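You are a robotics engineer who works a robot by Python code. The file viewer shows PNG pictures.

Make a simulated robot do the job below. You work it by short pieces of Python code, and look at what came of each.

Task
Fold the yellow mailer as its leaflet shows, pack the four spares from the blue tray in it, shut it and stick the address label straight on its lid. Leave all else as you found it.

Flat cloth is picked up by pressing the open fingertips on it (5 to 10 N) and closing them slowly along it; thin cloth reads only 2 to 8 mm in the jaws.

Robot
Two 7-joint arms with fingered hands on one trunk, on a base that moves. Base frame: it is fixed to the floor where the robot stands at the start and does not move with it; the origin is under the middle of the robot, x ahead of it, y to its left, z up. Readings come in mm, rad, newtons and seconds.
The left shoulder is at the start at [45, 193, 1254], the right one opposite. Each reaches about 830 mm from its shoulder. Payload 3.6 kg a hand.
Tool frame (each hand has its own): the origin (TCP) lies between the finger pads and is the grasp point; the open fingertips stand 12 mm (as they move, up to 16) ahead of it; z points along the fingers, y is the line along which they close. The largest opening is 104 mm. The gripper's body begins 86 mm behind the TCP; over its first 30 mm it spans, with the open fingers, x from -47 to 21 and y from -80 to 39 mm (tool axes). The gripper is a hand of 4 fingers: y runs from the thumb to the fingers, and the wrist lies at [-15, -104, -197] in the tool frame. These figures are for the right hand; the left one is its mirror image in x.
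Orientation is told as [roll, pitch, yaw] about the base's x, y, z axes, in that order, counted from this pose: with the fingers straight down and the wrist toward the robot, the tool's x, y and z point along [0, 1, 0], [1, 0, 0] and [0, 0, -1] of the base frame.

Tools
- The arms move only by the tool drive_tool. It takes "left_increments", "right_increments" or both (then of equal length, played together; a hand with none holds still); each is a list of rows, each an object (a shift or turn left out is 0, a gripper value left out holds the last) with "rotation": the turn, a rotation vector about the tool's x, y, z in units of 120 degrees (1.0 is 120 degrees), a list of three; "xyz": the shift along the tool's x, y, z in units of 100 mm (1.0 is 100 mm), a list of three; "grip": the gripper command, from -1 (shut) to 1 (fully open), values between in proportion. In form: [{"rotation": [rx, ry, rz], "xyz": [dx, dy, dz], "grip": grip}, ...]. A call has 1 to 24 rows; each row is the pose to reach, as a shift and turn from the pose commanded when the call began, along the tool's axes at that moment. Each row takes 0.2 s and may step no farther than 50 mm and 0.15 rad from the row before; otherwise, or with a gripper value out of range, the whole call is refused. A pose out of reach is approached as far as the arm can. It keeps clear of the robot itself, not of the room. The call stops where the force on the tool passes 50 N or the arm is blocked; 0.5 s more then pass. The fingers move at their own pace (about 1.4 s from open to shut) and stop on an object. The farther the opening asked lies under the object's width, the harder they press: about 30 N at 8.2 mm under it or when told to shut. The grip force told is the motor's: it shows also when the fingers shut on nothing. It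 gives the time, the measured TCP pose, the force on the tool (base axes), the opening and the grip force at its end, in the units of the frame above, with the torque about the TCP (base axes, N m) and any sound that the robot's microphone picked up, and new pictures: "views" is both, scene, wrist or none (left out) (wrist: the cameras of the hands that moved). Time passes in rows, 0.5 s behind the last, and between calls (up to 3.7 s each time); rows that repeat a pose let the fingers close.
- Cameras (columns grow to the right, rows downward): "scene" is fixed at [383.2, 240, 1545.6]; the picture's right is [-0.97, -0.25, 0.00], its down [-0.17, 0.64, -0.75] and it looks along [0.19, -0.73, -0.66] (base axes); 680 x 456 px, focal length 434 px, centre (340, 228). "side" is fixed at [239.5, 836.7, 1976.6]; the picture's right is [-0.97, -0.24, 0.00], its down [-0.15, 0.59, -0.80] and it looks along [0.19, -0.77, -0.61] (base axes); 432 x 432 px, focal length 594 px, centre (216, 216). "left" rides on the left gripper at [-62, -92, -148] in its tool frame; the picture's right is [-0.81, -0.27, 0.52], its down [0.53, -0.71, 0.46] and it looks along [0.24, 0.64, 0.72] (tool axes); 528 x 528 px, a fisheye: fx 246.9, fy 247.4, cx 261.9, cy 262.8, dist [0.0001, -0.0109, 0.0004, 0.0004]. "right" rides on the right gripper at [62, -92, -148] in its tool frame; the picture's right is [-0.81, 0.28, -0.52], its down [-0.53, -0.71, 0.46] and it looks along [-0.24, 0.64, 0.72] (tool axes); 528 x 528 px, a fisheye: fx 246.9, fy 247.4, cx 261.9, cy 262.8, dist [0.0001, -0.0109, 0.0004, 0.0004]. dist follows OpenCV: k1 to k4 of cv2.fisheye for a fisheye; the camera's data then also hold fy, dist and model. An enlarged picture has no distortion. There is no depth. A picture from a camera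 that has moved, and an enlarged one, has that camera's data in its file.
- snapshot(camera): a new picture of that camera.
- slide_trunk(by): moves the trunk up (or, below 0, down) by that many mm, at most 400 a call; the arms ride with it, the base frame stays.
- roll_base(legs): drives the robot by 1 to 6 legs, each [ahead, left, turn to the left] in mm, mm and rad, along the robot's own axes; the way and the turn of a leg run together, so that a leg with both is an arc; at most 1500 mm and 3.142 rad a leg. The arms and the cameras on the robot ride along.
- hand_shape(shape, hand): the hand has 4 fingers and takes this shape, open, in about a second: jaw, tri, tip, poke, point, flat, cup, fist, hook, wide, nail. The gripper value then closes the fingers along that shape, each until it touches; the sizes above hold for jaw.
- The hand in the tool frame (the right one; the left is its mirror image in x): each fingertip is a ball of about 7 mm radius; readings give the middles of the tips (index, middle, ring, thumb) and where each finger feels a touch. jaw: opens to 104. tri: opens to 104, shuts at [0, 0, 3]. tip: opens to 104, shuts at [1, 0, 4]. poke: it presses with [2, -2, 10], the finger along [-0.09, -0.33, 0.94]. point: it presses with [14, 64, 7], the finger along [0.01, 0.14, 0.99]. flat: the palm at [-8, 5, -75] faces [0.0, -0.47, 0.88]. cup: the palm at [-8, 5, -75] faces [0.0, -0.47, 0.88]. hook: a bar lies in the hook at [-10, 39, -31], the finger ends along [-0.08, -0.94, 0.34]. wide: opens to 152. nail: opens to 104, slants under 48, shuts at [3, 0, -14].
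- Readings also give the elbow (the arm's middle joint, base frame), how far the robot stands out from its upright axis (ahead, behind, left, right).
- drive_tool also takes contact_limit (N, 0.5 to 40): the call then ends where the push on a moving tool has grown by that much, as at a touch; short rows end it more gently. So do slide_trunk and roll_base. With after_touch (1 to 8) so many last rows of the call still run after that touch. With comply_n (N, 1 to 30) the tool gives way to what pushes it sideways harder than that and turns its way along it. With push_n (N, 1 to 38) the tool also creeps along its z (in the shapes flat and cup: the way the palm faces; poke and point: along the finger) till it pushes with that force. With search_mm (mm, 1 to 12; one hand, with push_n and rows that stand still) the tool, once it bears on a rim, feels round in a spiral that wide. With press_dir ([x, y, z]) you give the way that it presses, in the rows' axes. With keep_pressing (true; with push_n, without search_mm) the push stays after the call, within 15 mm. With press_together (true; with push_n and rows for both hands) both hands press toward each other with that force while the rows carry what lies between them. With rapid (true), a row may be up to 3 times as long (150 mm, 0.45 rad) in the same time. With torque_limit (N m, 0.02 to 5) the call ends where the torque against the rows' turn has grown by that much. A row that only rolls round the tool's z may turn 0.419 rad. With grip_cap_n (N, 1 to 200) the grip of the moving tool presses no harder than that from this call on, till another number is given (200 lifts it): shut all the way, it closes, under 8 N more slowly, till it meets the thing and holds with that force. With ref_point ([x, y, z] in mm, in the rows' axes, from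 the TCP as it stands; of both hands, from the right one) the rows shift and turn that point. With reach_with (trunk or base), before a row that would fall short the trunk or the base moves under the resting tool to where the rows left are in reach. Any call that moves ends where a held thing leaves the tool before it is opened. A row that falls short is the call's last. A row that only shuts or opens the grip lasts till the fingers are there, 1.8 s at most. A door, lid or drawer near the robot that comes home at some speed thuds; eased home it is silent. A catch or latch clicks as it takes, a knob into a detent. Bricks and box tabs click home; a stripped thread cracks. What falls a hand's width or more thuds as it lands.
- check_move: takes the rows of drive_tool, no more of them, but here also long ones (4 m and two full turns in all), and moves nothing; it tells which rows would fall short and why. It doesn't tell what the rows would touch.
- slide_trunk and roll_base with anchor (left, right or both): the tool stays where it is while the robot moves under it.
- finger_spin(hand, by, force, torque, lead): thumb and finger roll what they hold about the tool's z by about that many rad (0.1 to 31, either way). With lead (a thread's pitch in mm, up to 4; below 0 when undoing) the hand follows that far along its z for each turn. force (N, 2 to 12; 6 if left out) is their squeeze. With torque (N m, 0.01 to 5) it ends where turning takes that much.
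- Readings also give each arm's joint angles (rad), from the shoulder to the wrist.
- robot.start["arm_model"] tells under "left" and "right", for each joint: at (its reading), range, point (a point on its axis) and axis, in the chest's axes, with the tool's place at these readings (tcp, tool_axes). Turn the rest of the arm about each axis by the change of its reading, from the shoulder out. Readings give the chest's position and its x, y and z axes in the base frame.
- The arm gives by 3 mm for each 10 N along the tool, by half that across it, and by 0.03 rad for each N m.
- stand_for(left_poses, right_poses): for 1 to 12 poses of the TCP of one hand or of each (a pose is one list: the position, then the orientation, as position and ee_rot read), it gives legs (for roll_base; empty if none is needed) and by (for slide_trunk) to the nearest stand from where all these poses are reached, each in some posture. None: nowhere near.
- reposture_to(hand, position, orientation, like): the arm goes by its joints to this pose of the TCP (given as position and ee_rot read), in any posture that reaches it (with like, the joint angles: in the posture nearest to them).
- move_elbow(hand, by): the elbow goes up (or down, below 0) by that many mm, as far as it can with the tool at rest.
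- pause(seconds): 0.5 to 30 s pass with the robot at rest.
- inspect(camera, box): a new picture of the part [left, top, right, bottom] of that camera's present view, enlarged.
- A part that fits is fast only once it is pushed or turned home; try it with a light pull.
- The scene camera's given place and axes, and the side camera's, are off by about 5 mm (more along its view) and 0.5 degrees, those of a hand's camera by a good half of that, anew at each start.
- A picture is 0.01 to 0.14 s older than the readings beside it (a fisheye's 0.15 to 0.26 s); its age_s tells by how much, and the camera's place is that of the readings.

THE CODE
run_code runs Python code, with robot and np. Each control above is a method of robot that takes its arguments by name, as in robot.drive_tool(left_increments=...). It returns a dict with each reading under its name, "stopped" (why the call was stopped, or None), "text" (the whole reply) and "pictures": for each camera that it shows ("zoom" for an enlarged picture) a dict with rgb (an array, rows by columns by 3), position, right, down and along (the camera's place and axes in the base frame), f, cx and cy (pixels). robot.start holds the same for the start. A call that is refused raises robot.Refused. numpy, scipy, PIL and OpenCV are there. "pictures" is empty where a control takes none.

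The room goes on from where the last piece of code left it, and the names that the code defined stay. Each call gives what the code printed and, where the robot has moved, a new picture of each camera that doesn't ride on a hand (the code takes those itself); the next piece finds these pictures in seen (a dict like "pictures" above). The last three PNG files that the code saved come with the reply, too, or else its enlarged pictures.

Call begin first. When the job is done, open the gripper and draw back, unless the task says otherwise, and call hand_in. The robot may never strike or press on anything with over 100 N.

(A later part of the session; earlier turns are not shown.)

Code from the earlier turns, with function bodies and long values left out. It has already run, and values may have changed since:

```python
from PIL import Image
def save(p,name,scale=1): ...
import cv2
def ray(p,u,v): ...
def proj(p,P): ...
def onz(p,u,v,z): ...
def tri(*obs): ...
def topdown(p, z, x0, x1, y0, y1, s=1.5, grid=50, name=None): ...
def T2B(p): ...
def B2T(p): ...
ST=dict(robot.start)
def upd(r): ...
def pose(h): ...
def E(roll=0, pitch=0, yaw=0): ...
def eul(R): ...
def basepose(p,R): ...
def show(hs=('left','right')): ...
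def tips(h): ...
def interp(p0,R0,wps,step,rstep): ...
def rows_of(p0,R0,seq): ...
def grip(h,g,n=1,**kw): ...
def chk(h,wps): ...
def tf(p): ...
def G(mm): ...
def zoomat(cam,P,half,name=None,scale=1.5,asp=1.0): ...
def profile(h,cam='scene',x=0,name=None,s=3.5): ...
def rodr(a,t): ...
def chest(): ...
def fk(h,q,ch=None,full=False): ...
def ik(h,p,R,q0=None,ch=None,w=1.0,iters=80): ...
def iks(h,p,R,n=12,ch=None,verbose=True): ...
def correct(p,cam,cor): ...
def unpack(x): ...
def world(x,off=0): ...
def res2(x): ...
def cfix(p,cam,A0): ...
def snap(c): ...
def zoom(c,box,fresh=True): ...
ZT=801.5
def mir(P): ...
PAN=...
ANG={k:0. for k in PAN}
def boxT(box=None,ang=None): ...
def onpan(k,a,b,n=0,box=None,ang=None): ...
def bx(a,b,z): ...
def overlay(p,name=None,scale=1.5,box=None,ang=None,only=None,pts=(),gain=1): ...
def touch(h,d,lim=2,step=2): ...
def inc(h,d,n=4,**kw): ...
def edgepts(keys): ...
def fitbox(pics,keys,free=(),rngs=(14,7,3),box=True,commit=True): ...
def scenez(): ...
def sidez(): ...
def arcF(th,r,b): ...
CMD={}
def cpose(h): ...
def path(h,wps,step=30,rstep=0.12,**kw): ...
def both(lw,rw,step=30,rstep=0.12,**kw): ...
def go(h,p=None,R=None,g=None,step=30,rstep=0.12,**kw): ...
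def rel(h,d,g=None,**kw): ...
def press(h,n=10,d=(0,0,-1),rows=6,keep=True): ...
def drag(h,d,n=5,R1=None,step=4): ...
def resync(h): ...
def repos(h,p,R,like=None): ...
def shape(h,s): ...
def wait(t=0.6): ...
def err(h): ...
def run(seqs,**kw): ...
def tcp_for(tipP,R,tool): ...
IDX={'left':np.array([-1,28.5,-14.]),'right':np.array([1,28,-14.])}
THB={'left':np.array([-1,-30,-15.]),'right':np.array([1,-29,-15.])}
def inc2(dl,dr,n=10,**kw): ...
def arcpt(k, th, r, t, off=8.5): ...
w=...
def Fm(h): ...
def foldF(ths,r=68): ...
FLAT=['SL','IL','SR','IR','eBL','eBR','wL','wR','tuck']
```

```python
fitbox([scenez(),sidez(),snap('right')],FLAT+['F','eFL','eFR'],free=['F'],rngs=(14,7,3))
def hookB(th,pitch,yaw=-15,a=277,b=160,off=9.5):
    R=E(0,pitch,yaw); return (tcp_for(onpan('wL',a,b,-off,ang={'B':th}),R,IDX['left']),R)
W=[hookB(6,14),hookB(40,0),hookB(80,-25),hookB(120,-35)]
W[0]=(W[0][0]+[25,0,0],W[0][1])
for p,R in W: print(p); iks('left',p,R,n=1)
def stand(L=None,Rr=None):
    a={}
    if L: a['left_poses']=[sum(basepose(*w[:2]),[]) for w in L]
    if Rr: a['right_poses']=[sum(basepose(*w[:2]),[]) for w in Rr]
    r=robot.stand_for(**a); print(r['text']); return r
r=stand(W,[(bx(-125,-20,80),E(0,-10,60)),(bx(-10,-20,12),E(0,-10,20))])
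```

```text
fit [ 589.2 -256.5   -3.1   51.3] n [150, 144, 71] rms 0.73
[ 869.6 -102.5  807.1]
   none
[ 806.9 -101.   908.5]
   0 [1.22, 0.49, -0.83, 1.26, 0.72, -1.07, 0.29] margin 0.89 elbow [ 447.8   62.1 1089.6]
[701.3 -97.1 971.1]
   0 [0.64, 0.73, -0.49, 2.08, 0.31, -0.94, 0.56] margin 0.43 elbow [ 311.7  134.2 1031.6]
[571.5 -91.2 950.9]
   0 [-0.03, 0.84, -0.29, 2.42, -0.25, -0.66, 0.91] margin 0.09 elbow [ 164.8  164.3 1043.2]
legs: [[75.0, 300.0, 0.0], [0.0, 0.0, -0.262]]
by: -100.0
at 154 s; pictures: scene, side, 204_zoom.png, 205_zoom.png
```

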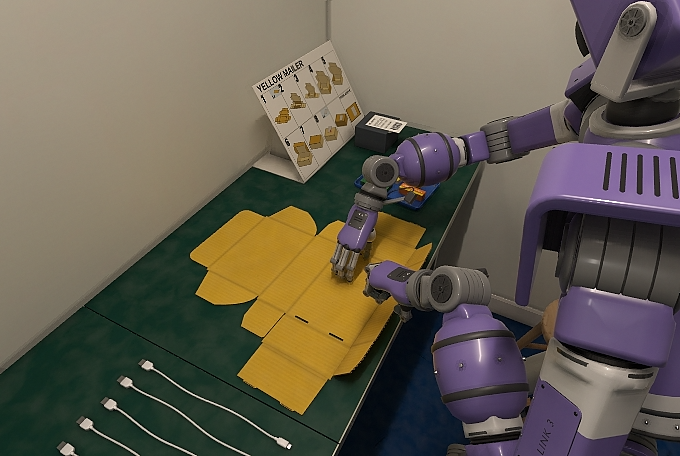

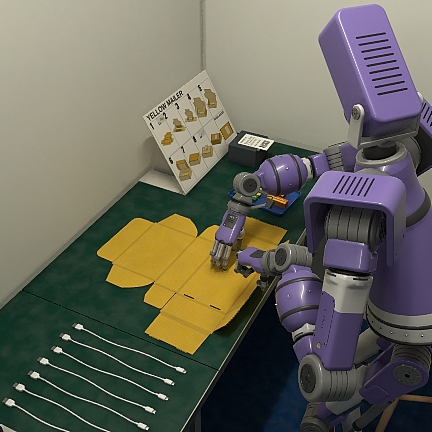

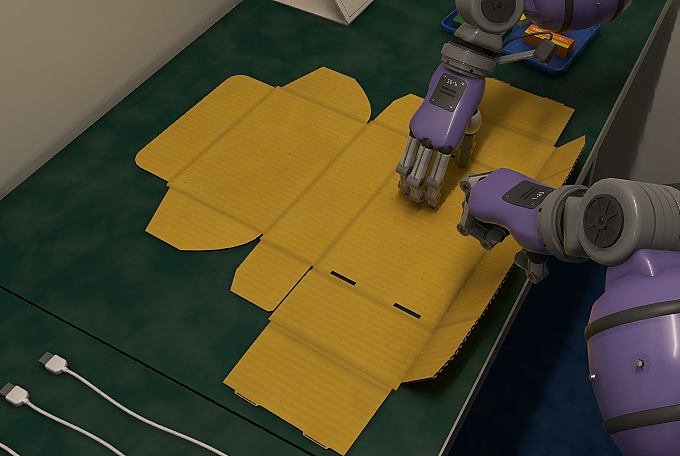

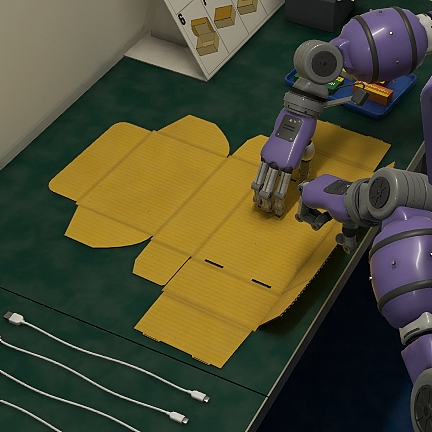

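```python
rel('right',[0,0,60])
both([([620,-60,980],E(0,-10,-30))],[([600,-420,980],E(0,-5,60))])
print(fk('left',ST['left_joint angles'],full=True)[2][1])
r=upd(robot.slide_trunk(by=-70)); CMD['left']=CMD['right']=None
print(r['text'])
print(fk('left',ST['left_joint angles'],full=True)[2][1]); show()
W=[hookB(15,12,-35),hookB(40,0,-35),hookB(80,-20,-35),hookB(120,-30,-35)]
W[0]=(W[0][0]+[25,0,0],W[0][1])
for p,R in W: print(p); iks('left',p,R,n=1)
for p,R in [(bx(-125,-20,80),E(0,-10,60)),(bx(-10,-20,12),E(0,-10,20))]: iks('right',p,R,n=1)
```

```text
[ 212.8  -64.4 1255. ]
t: 159.2
left_position: [590.2, -197.3, 910.4]
left_ee_rot: [-0.002, -0.175, -0.749]
left_contact_force: [0.2, 0.2, 0.0]
left_wrist_torque: [0.0, 0.02, 0.02]
left_opening: 46.1
left_gripper_force: 0.0
left_shape: nail
left_fingertips: [[-1.0, 29.5, -14.3], [9.3, -2.9, -47.0], [24.6, -7.7, -56.0], [-0.8, -31.6, -14.7]]
left_joint angles: [0.667, 1.087, -0.314, 2.302, 0.902, -1.023, 0.325]
left_elbow: [331.8, 138.0, 1030.3]
right_position: [492.0, -542.9, 910.4]
right_ee_rot: [0.0, -0.083, 0.824]
right_contact_force: [0.3, -0.1, 0.0]
right_wrist_torque: [0.03, 0.01, 0.0]
right_opening: 71.5
right_gripper_force: 0.0
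right_shape: jaw
right_fingertips: [[5.2, 41.8, 4.5], [-11.3, 42.1, 3.8], [-28.1, 42.9, 0.0], [0.0, -43.0, 2.8]]
right_joint angles: [0.974, 1.051, -0.552, 2.145, 1.379, -1.11, -0.286]
right_elbow: [167.4, -769.5, 1035.8]
trunk travel left (down, up): [-409.0, 127.0]
robot x, y, heading: [103.0, -288.7, -0.227]
stands out: [506.0, 260.0, 543.0, 534.0]
chest position: [155.0, -298.5, 1185.2]
chest axes: [[0.8632, -0.2033, -0.4622], [0.2293, 0.9734, 0.0], [0.4499, -0.1059, 0.8868]]
[ 236.5  -64.4 1176. ]
left p [619.2 -61.9 910.4] eul [ -0.1 -10.  -30.1] F [0.2 0.2 0. ] open 46.1 gF 0.0 nail q [0.67, 1.09, -0.31, 2.3, 0.9, -1.02, 0.33]
right p [ 599.9 -420.6  910.4] eul [ 0.  -4.8 60. ] F [ 0.3 -0.   0. ] open 71.5 gF 0.0 jaw q [0.97, 1.05, -0.55, 2.15, 1.38, -1.11, -0.29]
[870.4 -92.8 836.8]
   none
[811.4 -92.2 908.5]
   0 [1.56, 0.66, -0.96, 1.35, 1.17, -1.11, -0.07] margin 0.9 elbow [ 476.4  105.  1066.7]
[702.9 -89.8 972.9]
   0 [1.07, 1.01, -0.55, 2.09, 1.04, -0.91, 0.2] margin 0.43 elbow [ 358.8  191.1 1042. ]
[572.1 -85.1 952.3]
   none
   none
   0 [0.7, 0.47, -0.87, 2.26, -0.01, -1.34, 0.68] margin 0.25 elbow [ 312.8 -572.   898.6]
at 159 s; pictures: scene, side
```

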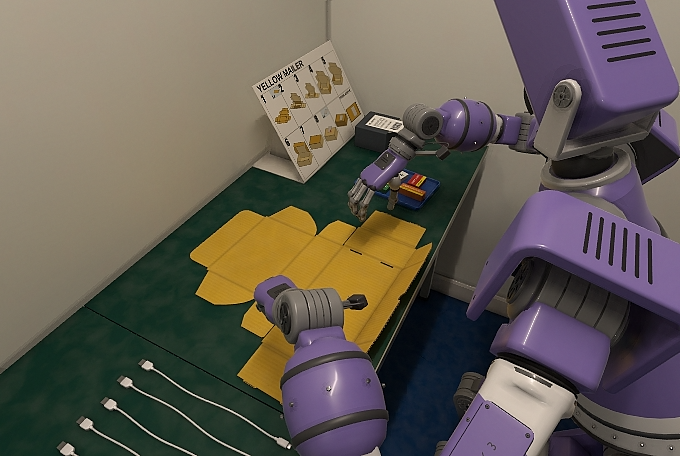

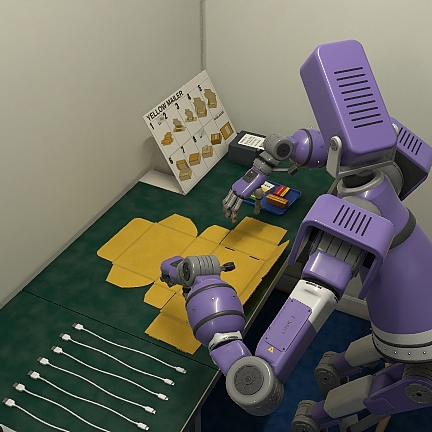

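```python
r=upd(robot.slide_trunk(by=70))
r=upd(robot.roll_base(legs=[[15,20,0],[0,0,-0.26]])); CMD['left']=CMD['right']=None
print(r['stopped'],ST['robot x, y, heading'],fk('left',ST['left_joint angles'],full=True)[2][1],fk('right',ST['right_joint angles'],full=True)[2][1]); show()
W=[hookB(15,12,-35),hookB(40,0,-35),hookB(80,-10,-35),hookB(120,-10,-45)]
W[0]=(W[0][0]+[25,0,0],W[0][1])
for p,R in W: print(p); iks('left',p,R,n=1)
for p,R in [(bx(-125,-20,80),E(0,-10,60)),(bx(-10,-20,12),E(0,-10,20))]: iks('right',p,R,n=1)
```

```text
None [125.8, -266.4, -0.492] [ 275.8  -63.2 1254. ] [ 173.8 -434.7 1254. ]
left p [ 669.6 -163.9  980.2] eul [  0.  -10.1 -45. ] F [0.5 0.3 0.3] open 46.1 gF 0.1 nail q [0.62, 1.05, -0.41, 2.21, 0.9, -1.01, 0.29]
right p [ 556.5 -506.2  977.8] eul [ 0.3 -5.1 45.3] F [ 0.1 -0.3 -0.2] open 71.5 gF 0.0 jaw q [0.85, 0.97, -0.56, 2.05, 1.37, -1.14, -0.35]
[870.4 -92.8 836.8]
   0 [1.31, 0.49, -0.75, 0.62, 1.06, -1.02, -0.45] margin 0.58 elbow [ 549.4   -3.7 1113.5]
[811.4 -92.2 908.5]
   0 [1.02, 0.9, -0.7, 1.47, 1.07, -0.97, -0.02] margin 1.03 elbow [ 481.8  121.  1106.4]
[699.9 -87.7 977.1]
   0 [0.48, 1.27, -0.32, 2.13, 0.94, -0.81, 0.4] margin 0.38 elbow [ 394.4  210.6 1158.4]
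[568.6 -77.3 960. ]
   0 [-0.27, 0.84, 0.44, 2.46, 1.05, -1.02, -0.1] margin 0.05 elbow [ 250.7  192.7 1075. ]
   0 [0.69, 0.64, -1.06, 2.27, 0.7, -1.0, -0.08] margin 0.24 elbow [ 233.9 -622.4 1010.4]
   0 [0.59, 0.33, -1.0, 1.9, 0.03, -1.02, 0.52] margin 0.61 elbow [ 243.9 -534.   965.1]
at 162 s; pictures: scene, side
```

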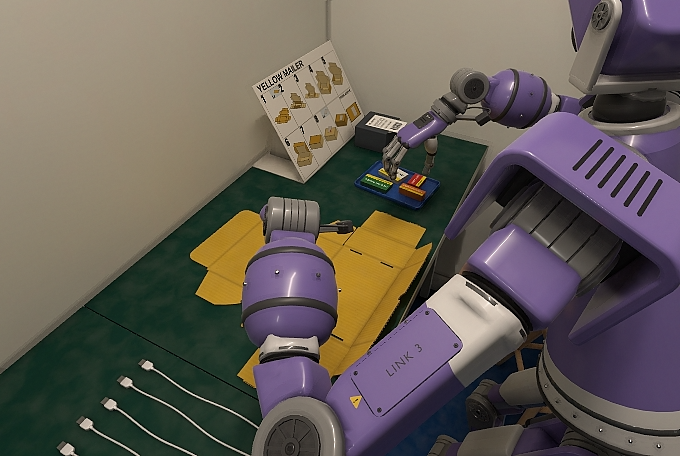

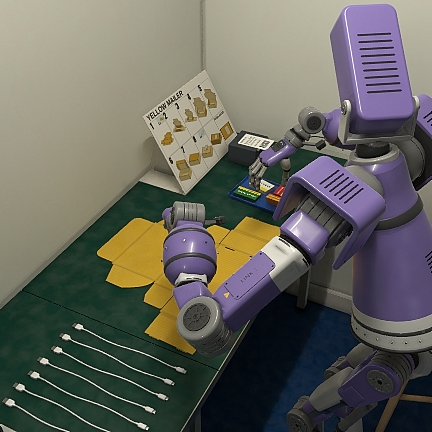

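```python
shape('right','poke'); POKE={'right':np.array([2,7.3,5.3]),'left':np.array([-2,7.3,5.3])}
Rp=E(0,-15,70)
def rockpt(th,r=60,b=-35): return tcp_for(arcpt('F',th,r,b,-8.5),Rp,POKE['right'])
both([([800,-40,950],E(0,5,-35),G(46))],[(rockpt(60)+[0,0,50],Rp)])
go('right',rockpt(58),Rp,step=10); err('right'); print(ST['right_fingertips'][0])
path('right',[(rockpt(t),Rp) for t in (52,46,40,34,28)],step=3); wait(0.8); show('right'); print(ST['right_touch'])
save(sidez(),'a.png',2); save(snap('left'),'b.png',1.8); save(snap('right'),'c.png',1.5)
```

```text
right meas-cmd [2.3 0.1 0.1]
[2.2, 0.4, 2.9]
right p [ 460.4 -292.4  842.7] eul [ -0.1 -15.   69.8] F [1.1 0.4 0.1] open 0.1 gF 0.2 poke q [0.56, 0.68, -0.92, 2.1, 1.08, -0.85, -0.64]
[[4.6, -0.3, 9.0], None, None, None]
at 173 s; pictures: scene, side, a.png, b.png, c.png
```

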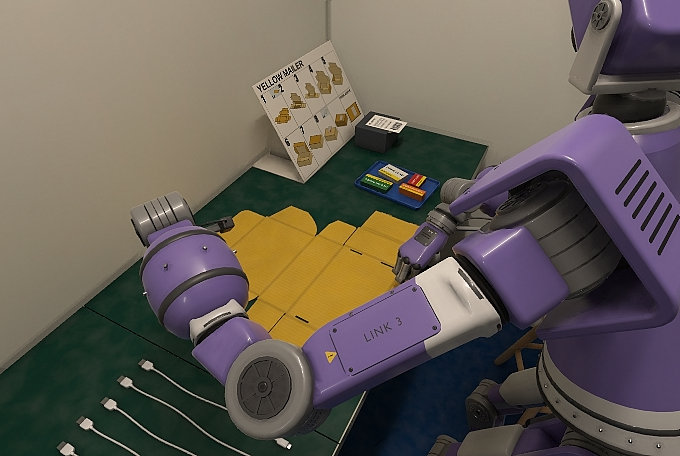

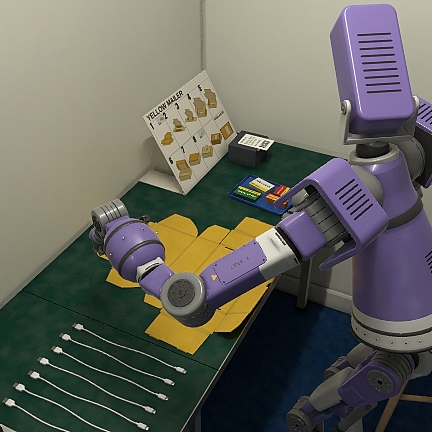

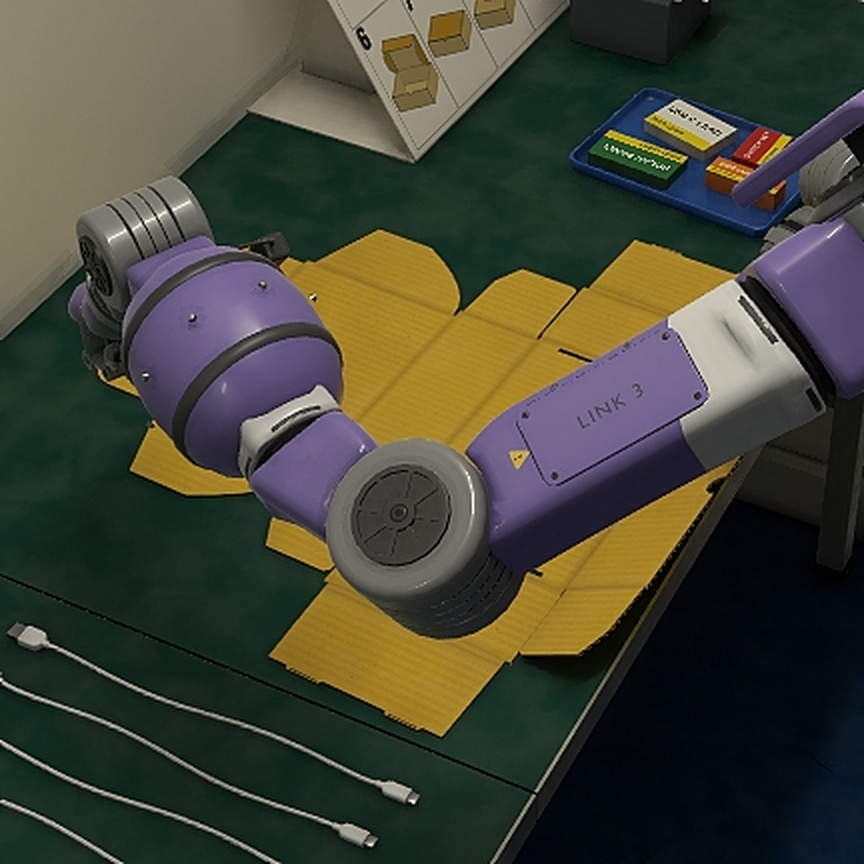

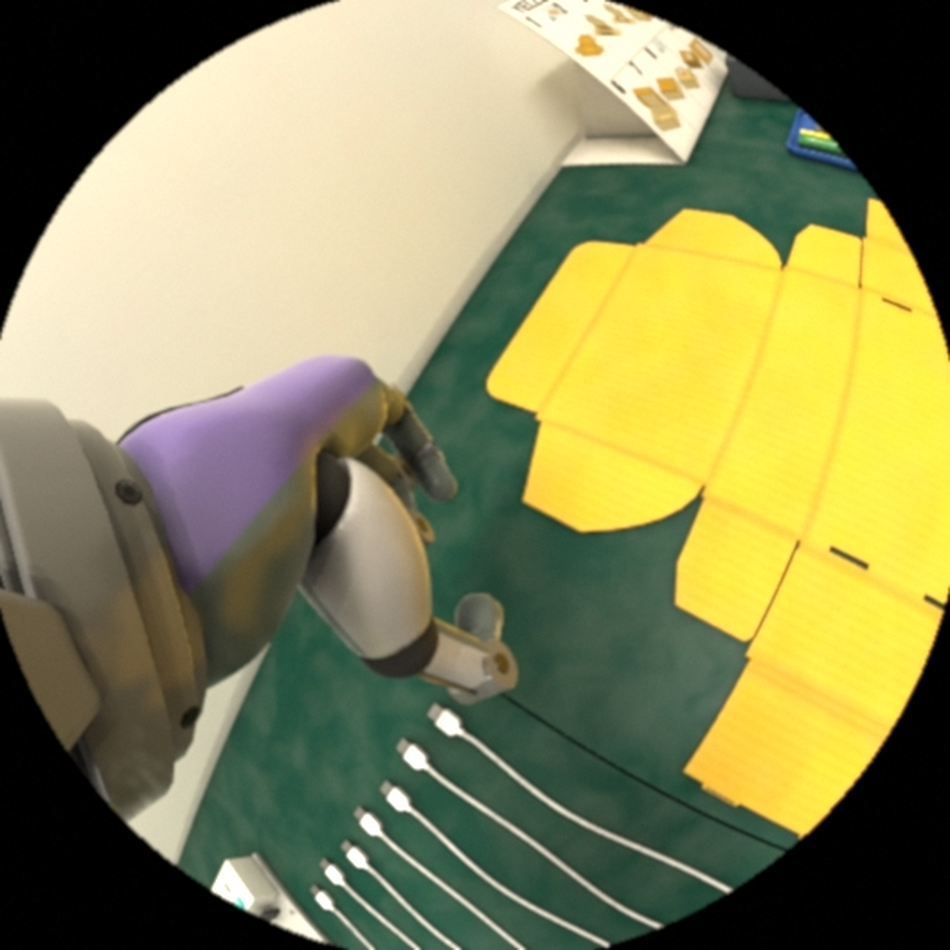

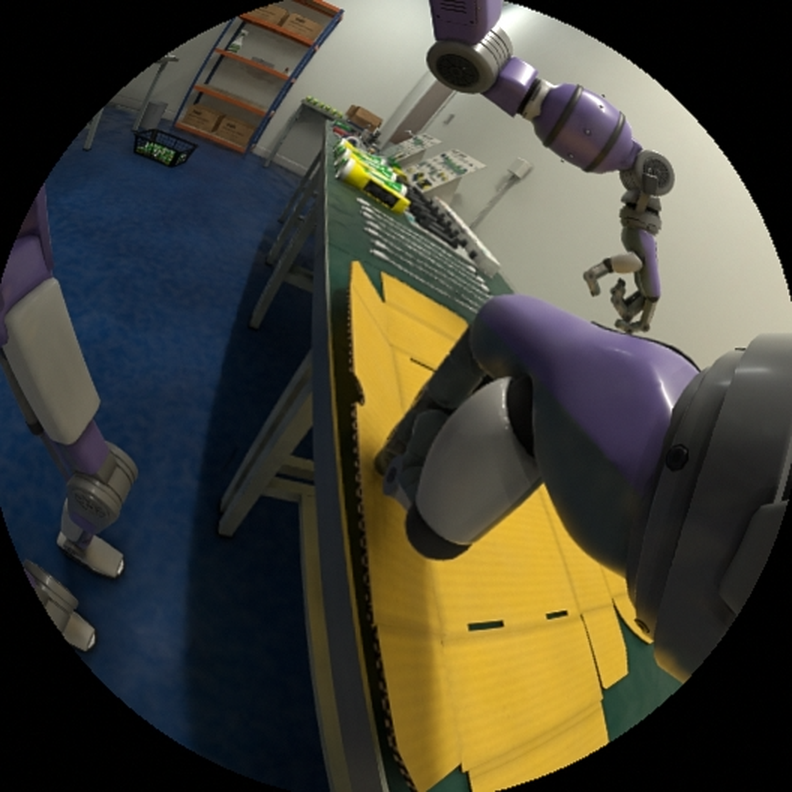

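```python
ANG['F']=33
fitbox([scenez(),sidez(),snap('right'),snap('left')],FLAT+['F','eFL','eFR'],free=['F'],rngs=(14,7,3))
wait(2); print(Fm('right'))
path('right',[(rockpt(t),Rp) for t in (34,40,46,52,58,64)],step=4); wait(2); print(Fm('right'))
ANG['F']=46
fitbox([scenez(),sidez(),snap('right'),snap('left')],FLAT+['F','eFL','eFR'],free=['F'],rngs=(14,7,3))
overlay(sidez(),'a.png',2); overlay(snap('right'),'b.png',1.8);
```

```text
fit [ 589.4 -256.4   -3.2   30.6] n [66, 105, 27, 98] rms 0.75
[ 0.5 -0.3  0.6]
[0.9 0.4 0. ]
fit [ 589.3 -256.2   -3.1   40.9] n [63, 100, 35, 101] rms 0.8
at 180 s; pictures: scene, side, a.png, b.png
```

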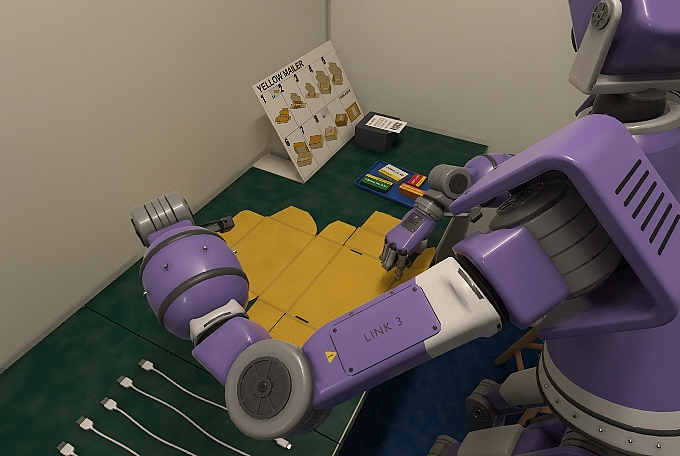

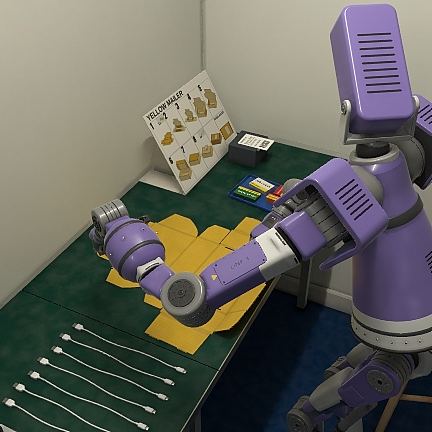

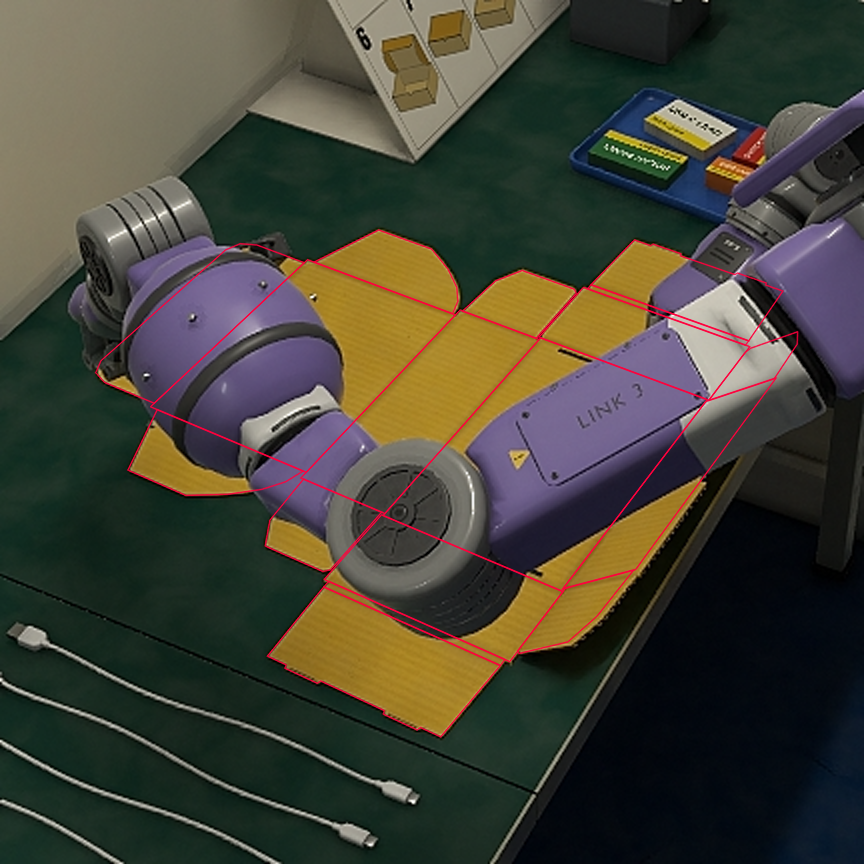

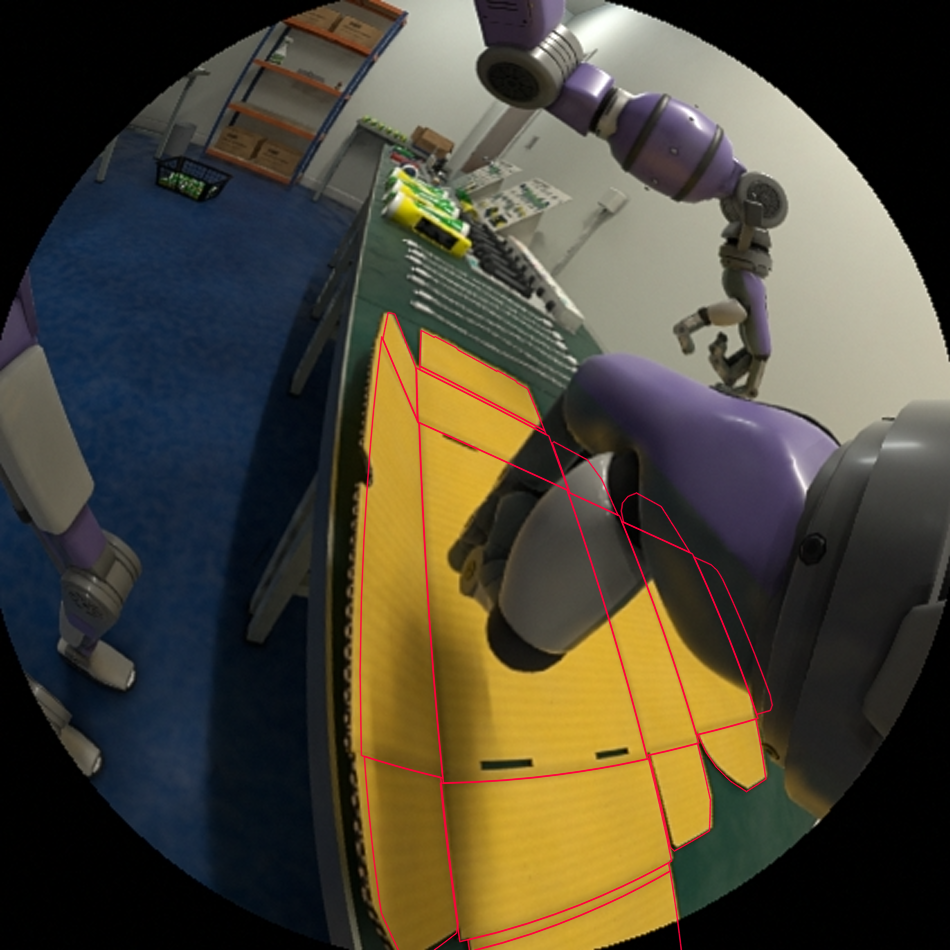

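```python
rel('right',[0,0,40]); shape('right','nail'); shape('left','poke')
POKE={'right':np.array([2,3,4.]),'left':np.array([-2,3,4.])}
def hold(h,a,b,R,n=20,via=None):
    w=list(via or [])+[(tcp_for(bx(a,b,60),R,POKE[h]),R),(tcp_for(bx(a,b,17),R,POKE[h]),R)]
    path(h,w); touch(h,[0,0,-20],lim=3); press(h,n,rows=8); show(h); print(ST[h+'_touch'])
hold('left',10,45,E(0,-12,-80),20,via=[([680,-130,930],E(0,-10,-60))])
def thumbF(th,r=66,b=-55,h='right',off=8.5):
    R=E(0,np.interp(th,[0,40,90,140],[-22,-15,-8,-4]),8 if h=='right' else -8)
    return (tcp_for(arcpt('F',th,r,b,off),R,THB[h]),R)
w=[(thumbF(35,100)[0]+[0,0,30],thumbF(35)[1],G(46)),thumbF(33,95),thumbF(33,66)]
print(chk('right',w+[thumbF(t) for t in(60,90,125)]))
```

```text
STOPPED: stopped in row 8 (left hand): the force on the tool changed by as much as was asked; the commanded pose now li
left p [ 604.5 -209.9  813.5] eul [ -0.1 -12.5 -79.9] F [-2.2 -0.6 23.5] open 0.1 gF 0.1 poke q [0.49, 0.83, -0.6, 1.8, 1.39, -0.76, -0.85]
[[-4.9, 1.1, 10.2], None, None, None]
every row is in reach
right fingertips at the last pose, as now bent (base frame): [[545.0, -429.0, 851.0], [480.0, -432.0, 894.0], [474.0, -448.0, 903.0], [429.0, -419.0, 841.0]]
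at 190 s; pictures: scene, side
```

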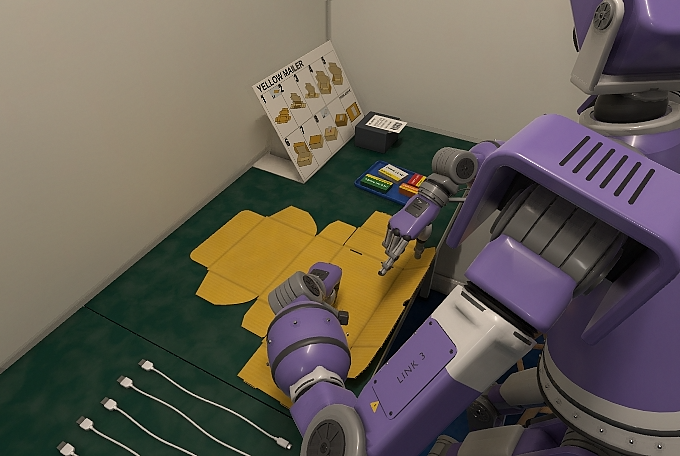

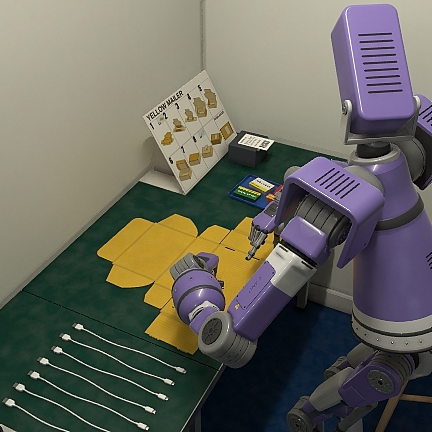

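```python
path('right',w[:1],step=20); path('right',w[1:],step=8); err('right')
for a in ([42,50,60],[70,80,90],[100,110,120]):
    path('right',[thumbF(t) for t in a],step=6); wait(0.8); print(a[-1],Fm('right'),Fm('left'),pose('right')[0]-cpose('right')[0])
ANG['F']=120
overlay(snap('left'),'a.png',1.8)
path('right',[thumbF(t) for t in (110,100,90,80,72)],step=6); wait(1.0)
ANG['F']=88
overlay(snap('left'),'b.png',1.8); overlay(scenez(),'c.png');
```

```text
right meas-cmd [ 0.7 -1.9 -0. ]
60 [-0.6 -1.  -1.2] [-4.3  5.5 19.2] [-0.1 -1.5 -0.4]
90 [-3.8  1.2 -1.3] [-4.3  5.2 20.5] [-1.  -1.1  0. ]
120 [-4.7  0.4  0. ] [-3.7  6.2 20. ] [-1.   0.7  1. ]
at 207 s; pictures: scene, side, a.png, b.png, c.png
```

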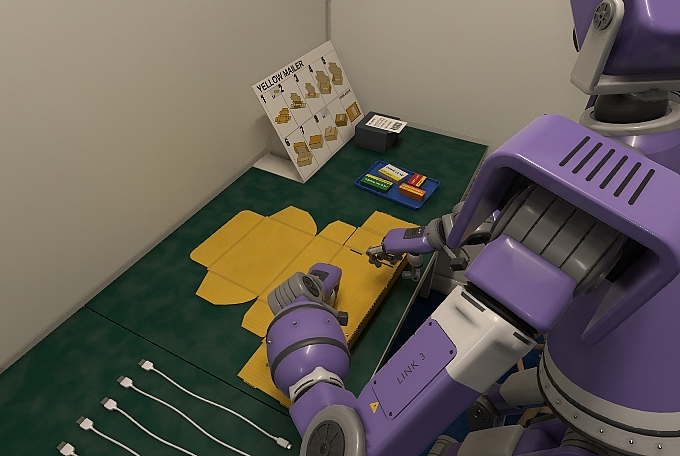

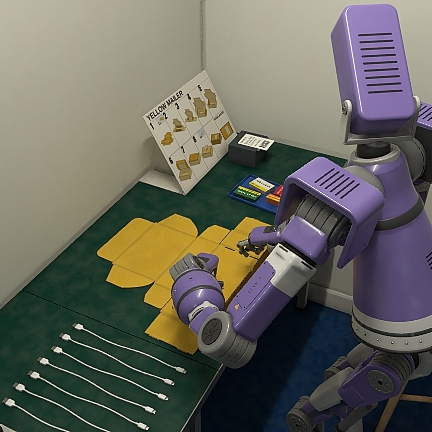

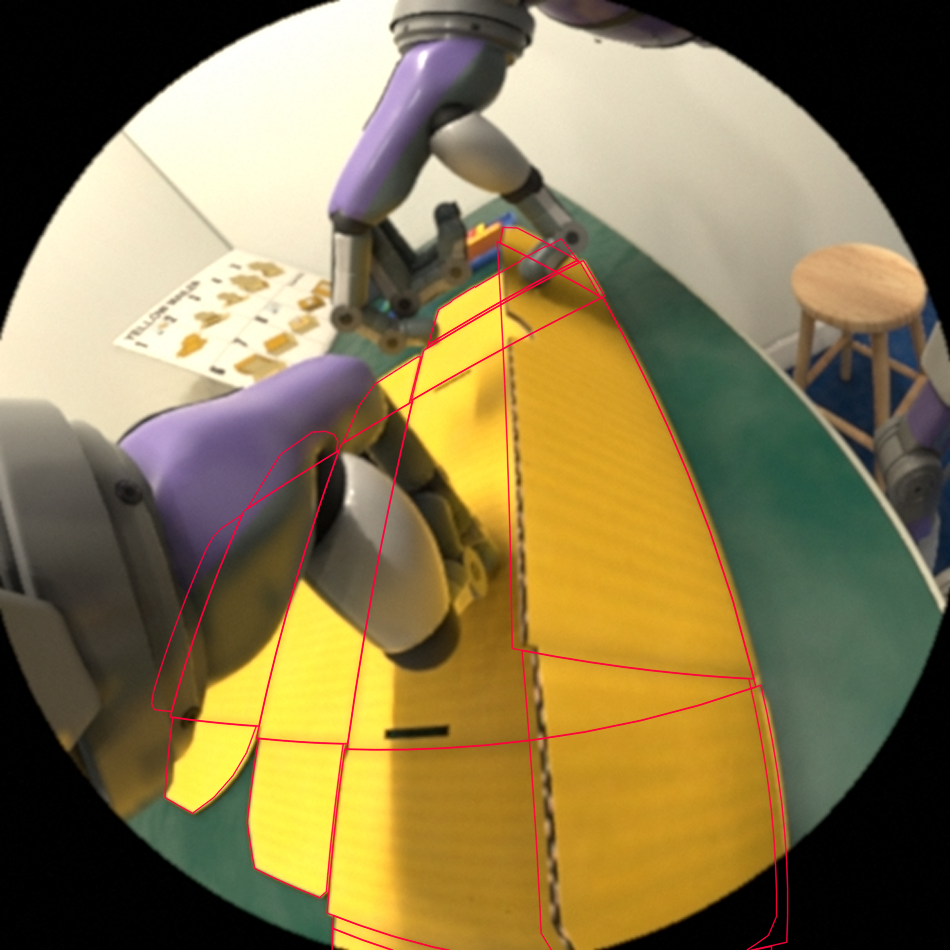

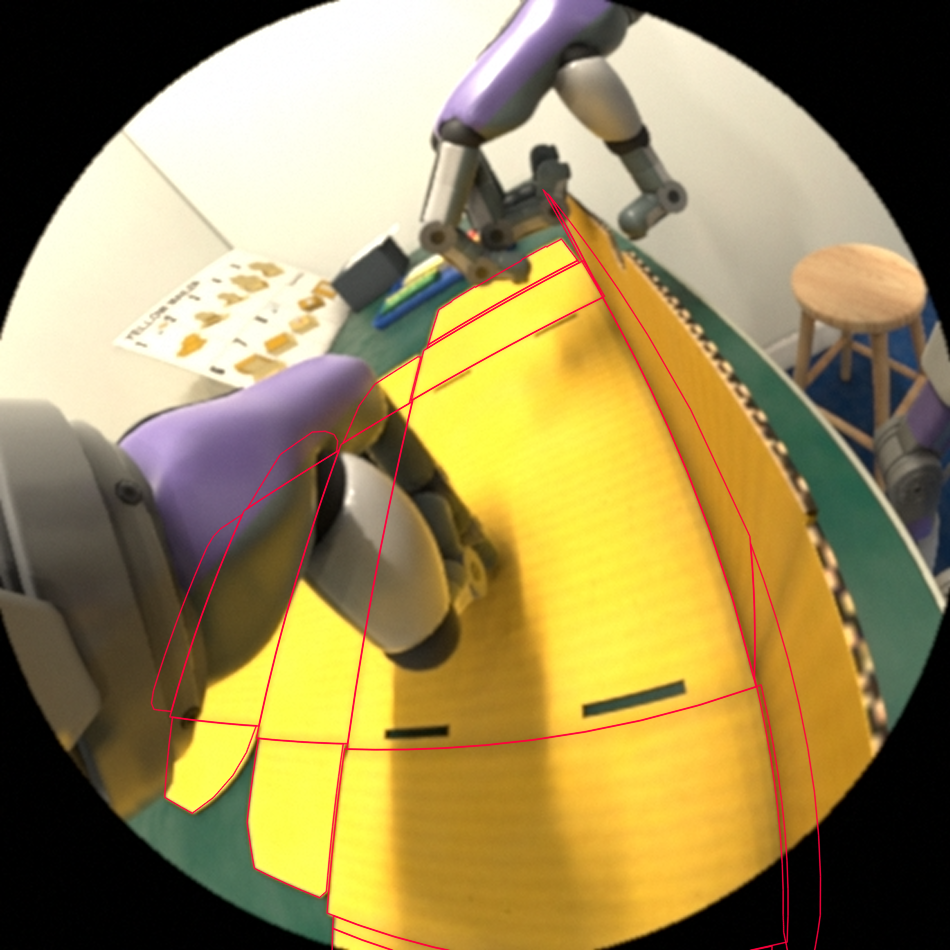

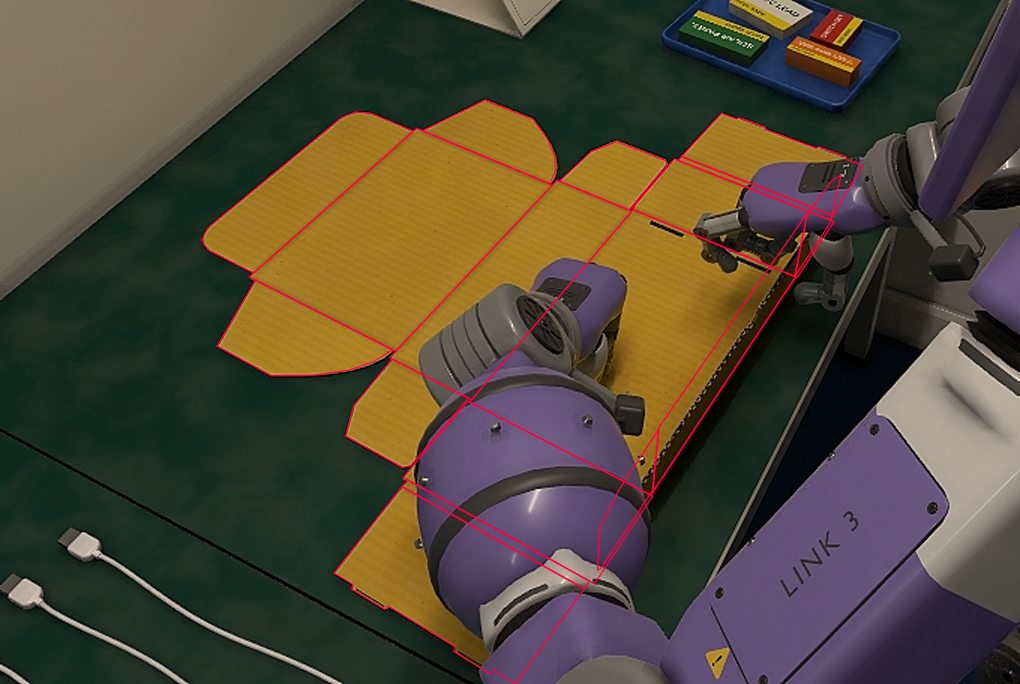

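```python
def angle_from(p,uv,k,A,B,hinge=None,rng=(-10,200),scale=1):
    # angle of 'hinge' such that the edge A-B (flat coords on panel k) passes through pixel uv
    o,d=ray(p,(uv[0]+0.5)/scale-0.5,(uv[1]+0.5)/scale-0.5); hinge=hinge or k; ths=np.arange(rng[0],rng[1],0.5); ds=[]
    for th in ths:
        R,t=boxT(ang={hinge:th})[k]; a=R@[*A,0]+t; b=R@[*B,0]+t; n=np.cross(d,b-a); ds.append((a-o)@n/np.linalg.norm(n))
    ds=np.array(ds); return [float(ths[i]) for i in range(len(ths)-1) if ds[i]*ds[i+1]<=0]
Lp=snap('left'); print(angle_from(Lp,(812,520),'F',(-157.5,-120),(-157.5,120),scale=1.8))
path('right',[thumbF(t) for t in (80,90,100,110,120,128,136)],step=6); wait(3); print(Fm('right'),Fm('left'))
ANG['F']=134
overlay(snap('left'),'a.png',1.8)
path('right',[thumbF(t) for t in (128,120,110,100,90,80)],step=6); wait(1.0)
ANG['F']=88
Lp=snap('left'); overlay(Lp,'b.png',1.8);
```

```text
[81.0]
[-4.3  0.9  3. ] [-4.3  6.1 20.1]
at 217 s; pictures: scene, side, a.png, b.png
```

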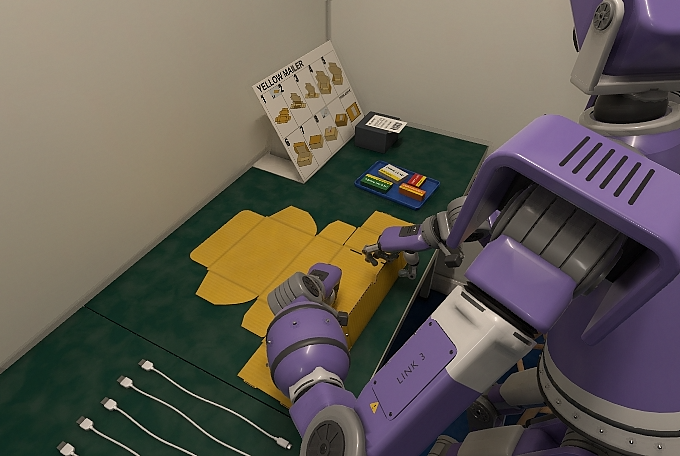

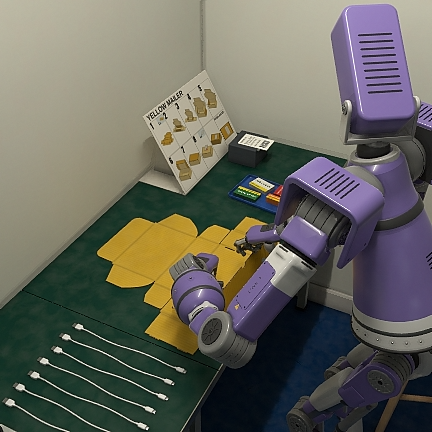

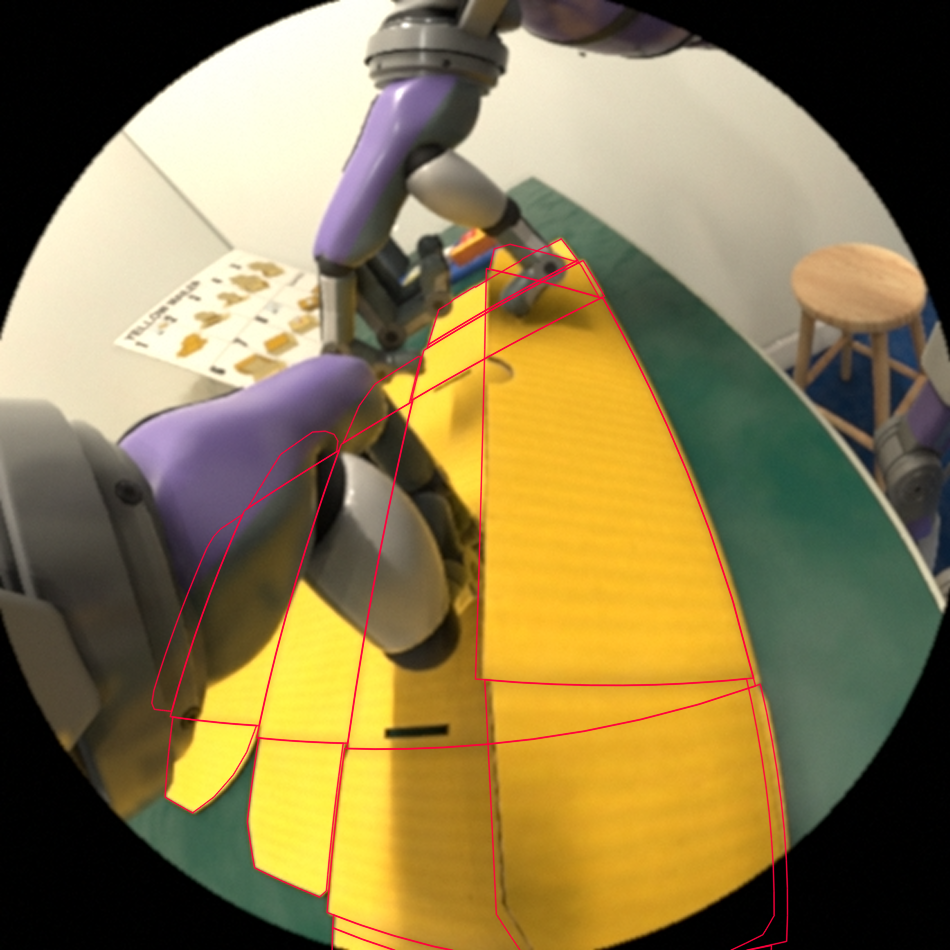

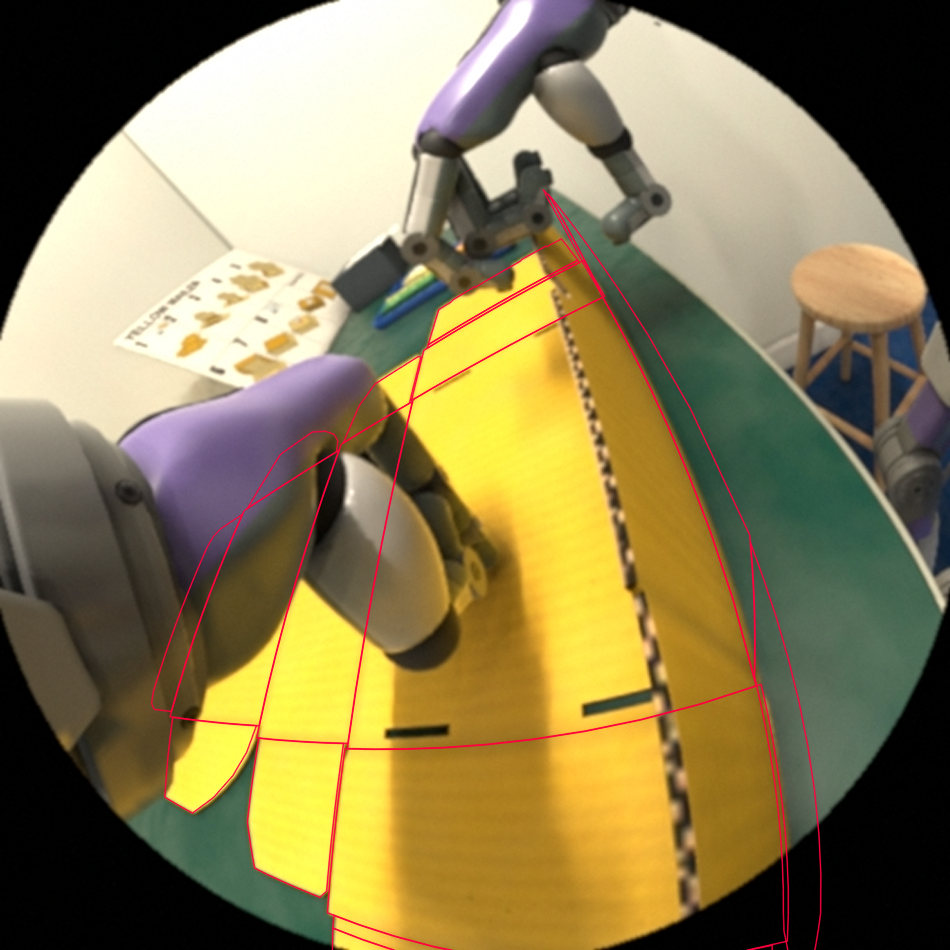

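```python
from matplotlib.path import Path as MPath
```

```text
Traceback (most recent call last):
  File "code38", line 2, in <module>
    from matplotlib.path import Path as MPath
ModuleNotFoundError: No module named 'matplotlib'
at 217 s; pictures: none, as the robot has not moved
```

```python
def caps(a,b,r0,r1=None,n=None):
    a=np.array(a,float);b=np.array(b,float);r1=r0 if r1 is None else r1
    n=n or max(2,int(np.linalg.norm(b-a)/6)+1)
    return [np.r_[a+(b-a)*t,r0+(r1-r0)*t] for t in np.linspace(0,1,n)]
def chain(pts,rs):
    out=[]
    for i in range(len(pts)-1): out+=caps(pts[i],pts[i+1],rs[i],rs[i+1])
    return out
def handmodel(h,sh,op=40):
    S={}
    S['palm']=sum([caps((x,30,-80),(x*0.7-4,-45,-130),13,18) for x in(8,-13,-34)],[])
    S['wrist']=caps((-13,-58,-145),(-15,-104,-197),38,45)
    S['cam']=caps((20,-75,-152),(62,-95,-152),8,8)+[np.array([66,-100,-158,22.])]
    cur=chain([(-13,35,-76),(-11,33,-33),(-10,4,-33),(-9,-4,-47)],[10,9,8,7])+chain([(-35,32,-80),(-30,30,-39),(-27,2,-41),(-25,-7,-55)],[10,9,8,7])
    y=op/2+7
    if sh=='nail':
        S['index']=chain([(9,32,-73),(5,y+27,-37),(2,y+17,-19)],[10,9,8]); S['itip']=chain([(2,y+17,-19),(1,y,-14)],[8,7])
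        S['curl']=cur; S['thumb']=chain([(0,-28,-88),(2,-y-17,-52),(1,-y-19,-19)],[14,11,9]); S['ttip']=chain([(1,-y-19,-19),(1,-y,-15)],[9,7.5])
    elif sh=='poke':
        S['index']=chain([(9,32,-73),(5,19,-32),(3,9,-12)],[10,9,8]); S['itip']=chain([(3,9,-12),(2,3,4)],[8,7]); S['curl']=cur
        S['thumb']=chain([(0,-28,-88),(12,-35,-50),(15,-15,-30),(10,3,-39)],[14,11,9,7.5])
    elif sh=='point':
        S['index']=chain([(9,32,-73),(12,56,-38),(13,61,-15)],[10,9,8]); S['itip']=chain([(13,61,-15),(14,63,0)],[8,7]); S['curl']=cur
        S['thumb']=chain([(0,-28,-88),(12,-35,-50),(15,-15,-30),(10,3,-39)],[14,11,9,7.5])
    else:
        f=(y-7)/52
        S['index']=chain([(9,32,-73),(7,14+32*f,-30),(6,7+47*f,-8)],[10,9,8]); S['itip']=chain([(6,7+47*f,-8),(6,y,4)],[8,7])
        S['mid']=chain([(-13,35,-76),(-12,30+30*f,-36),(-11,15+47*f,-10),(-11,y,4)],[10,9,8,7])+chain([(-35,32,-80),(-31,28+30*f,-40),(-29,15+47*f,-14),(-28,y+1,0)],[10,9,8,7])
        S['thumb']=chain([(0,-28,-88),(0,-28-14*f,-47),(0,-16-38*f,-13)],[14,11,9]); S['ttip']=chain([(0,-16-38*f,-13),(0,-y,3)],[9,7.5])
    S={k:np.array(v) for k,v in S.items()}
    if h=='left':
        for v in S.values(): v[:,0]*=-1
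    return S
def polyd(Q,poly):
    P=np.array(poly,float);A=P;B=np.roll(P,-1,0);q=Q[:,None,:2];d=B-A
    t=np.clip(((q-A)*d).sum(-1)/(d*d).sum(-1),0,1);de=np.linalg.norm(q-(A+t[...,None]*d),axis=-1).min(1)
    cr=((A[:,1]>q[...,1])!=(B[:,1]>q[...,1]))&(q[...,0]<A[:,0]+d[:,0]*(q[...,1]-A[:,1])/np.where(d[:,1]==0,1e-9,d[:,1]))
    de=np.where(cr.sum(1)%2==1,0,de); return np.hypot(de,Q[:,2])
def clear(h,sh,p,R,op=40,ang=None,thr=8,box=None,skip=()):
    T=boxT(box,ang);out={}
    for nm,S in handmodel(h,sh,op).items():
        Wp=S[:,:3]@R.T+p
        for k in PAN:
            if k in skip: continue
            d=(polyd((Wp-T[k][1])@T[k][0],PAN[k][2])-S[:,3]-1).min()
            if d<thr: out[nm+'-'+k]=round(float(d))
        d=(Wp[:,2]-S[:,3]-ZT)[Wp[:,0]>440]
        if len(d) and d.min()<thr: out[nm+'-table']=round(float(d.min()))
    return out
def hh(shl,pl,Rl,opl,shr,pr,Rr,opr):
    A=np.concatenate(list(handmodel('left',shl,opl).values()));B=np.concatenate(list(handmodel('right',shr,opr).values()))
    return round(float((np.linalg.norm((A[:,:3]@Rl.T+pl)[:,None]-(B[:,:3]@Rr.T+pr)[None],axis=-1)-A[:,3:]-B[None,:,3]).min()))
def drawhand(p,im,h,scale):
    P,R=pose(h)
    for S in handmodel(h,ST[h+'_shape'],ST[h+'_opening']).values():
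        Wp=S[:,:3]@R.T+P; uv=(proj(p,Wp)+.5)*scale-.5; d=np.linalg.norm(Wp-p['position'],axis=1)
        for (u,v),r,dd in list(zip(uv,S[:,3],d))[::2]: cv2.circle(im,(int(u),int(v)),int(r/dd*p['f']*scale),(0,255,0),1)
    return im
print(angle_from(Lp,(640,610),'F',(-157.5,-120),(-157.5,120),scale=1.8))
z=zoomat('left',pose('right')[0]+[0,0,50],110); im=cv2.resize(z['rgb'],None,fx=1.6,fy=1.6); Image.fromarray(drawhand(z,im,'right',1.6)).save('a.png')
z=zoomat('right',pose('left')[0]+[0,0,50],110); im=cv2.resize(z['rgb'],None,fx=1.6,fy=1.6); Image.fromarray(drawhand(z,im,'left',1.6)).save('b.png')
rel('right',[0,0,50]); rel('left',[0,0,100])
```

```text
[100.5]
at 220 s; pictures: scene, side, a.png, b.png
```

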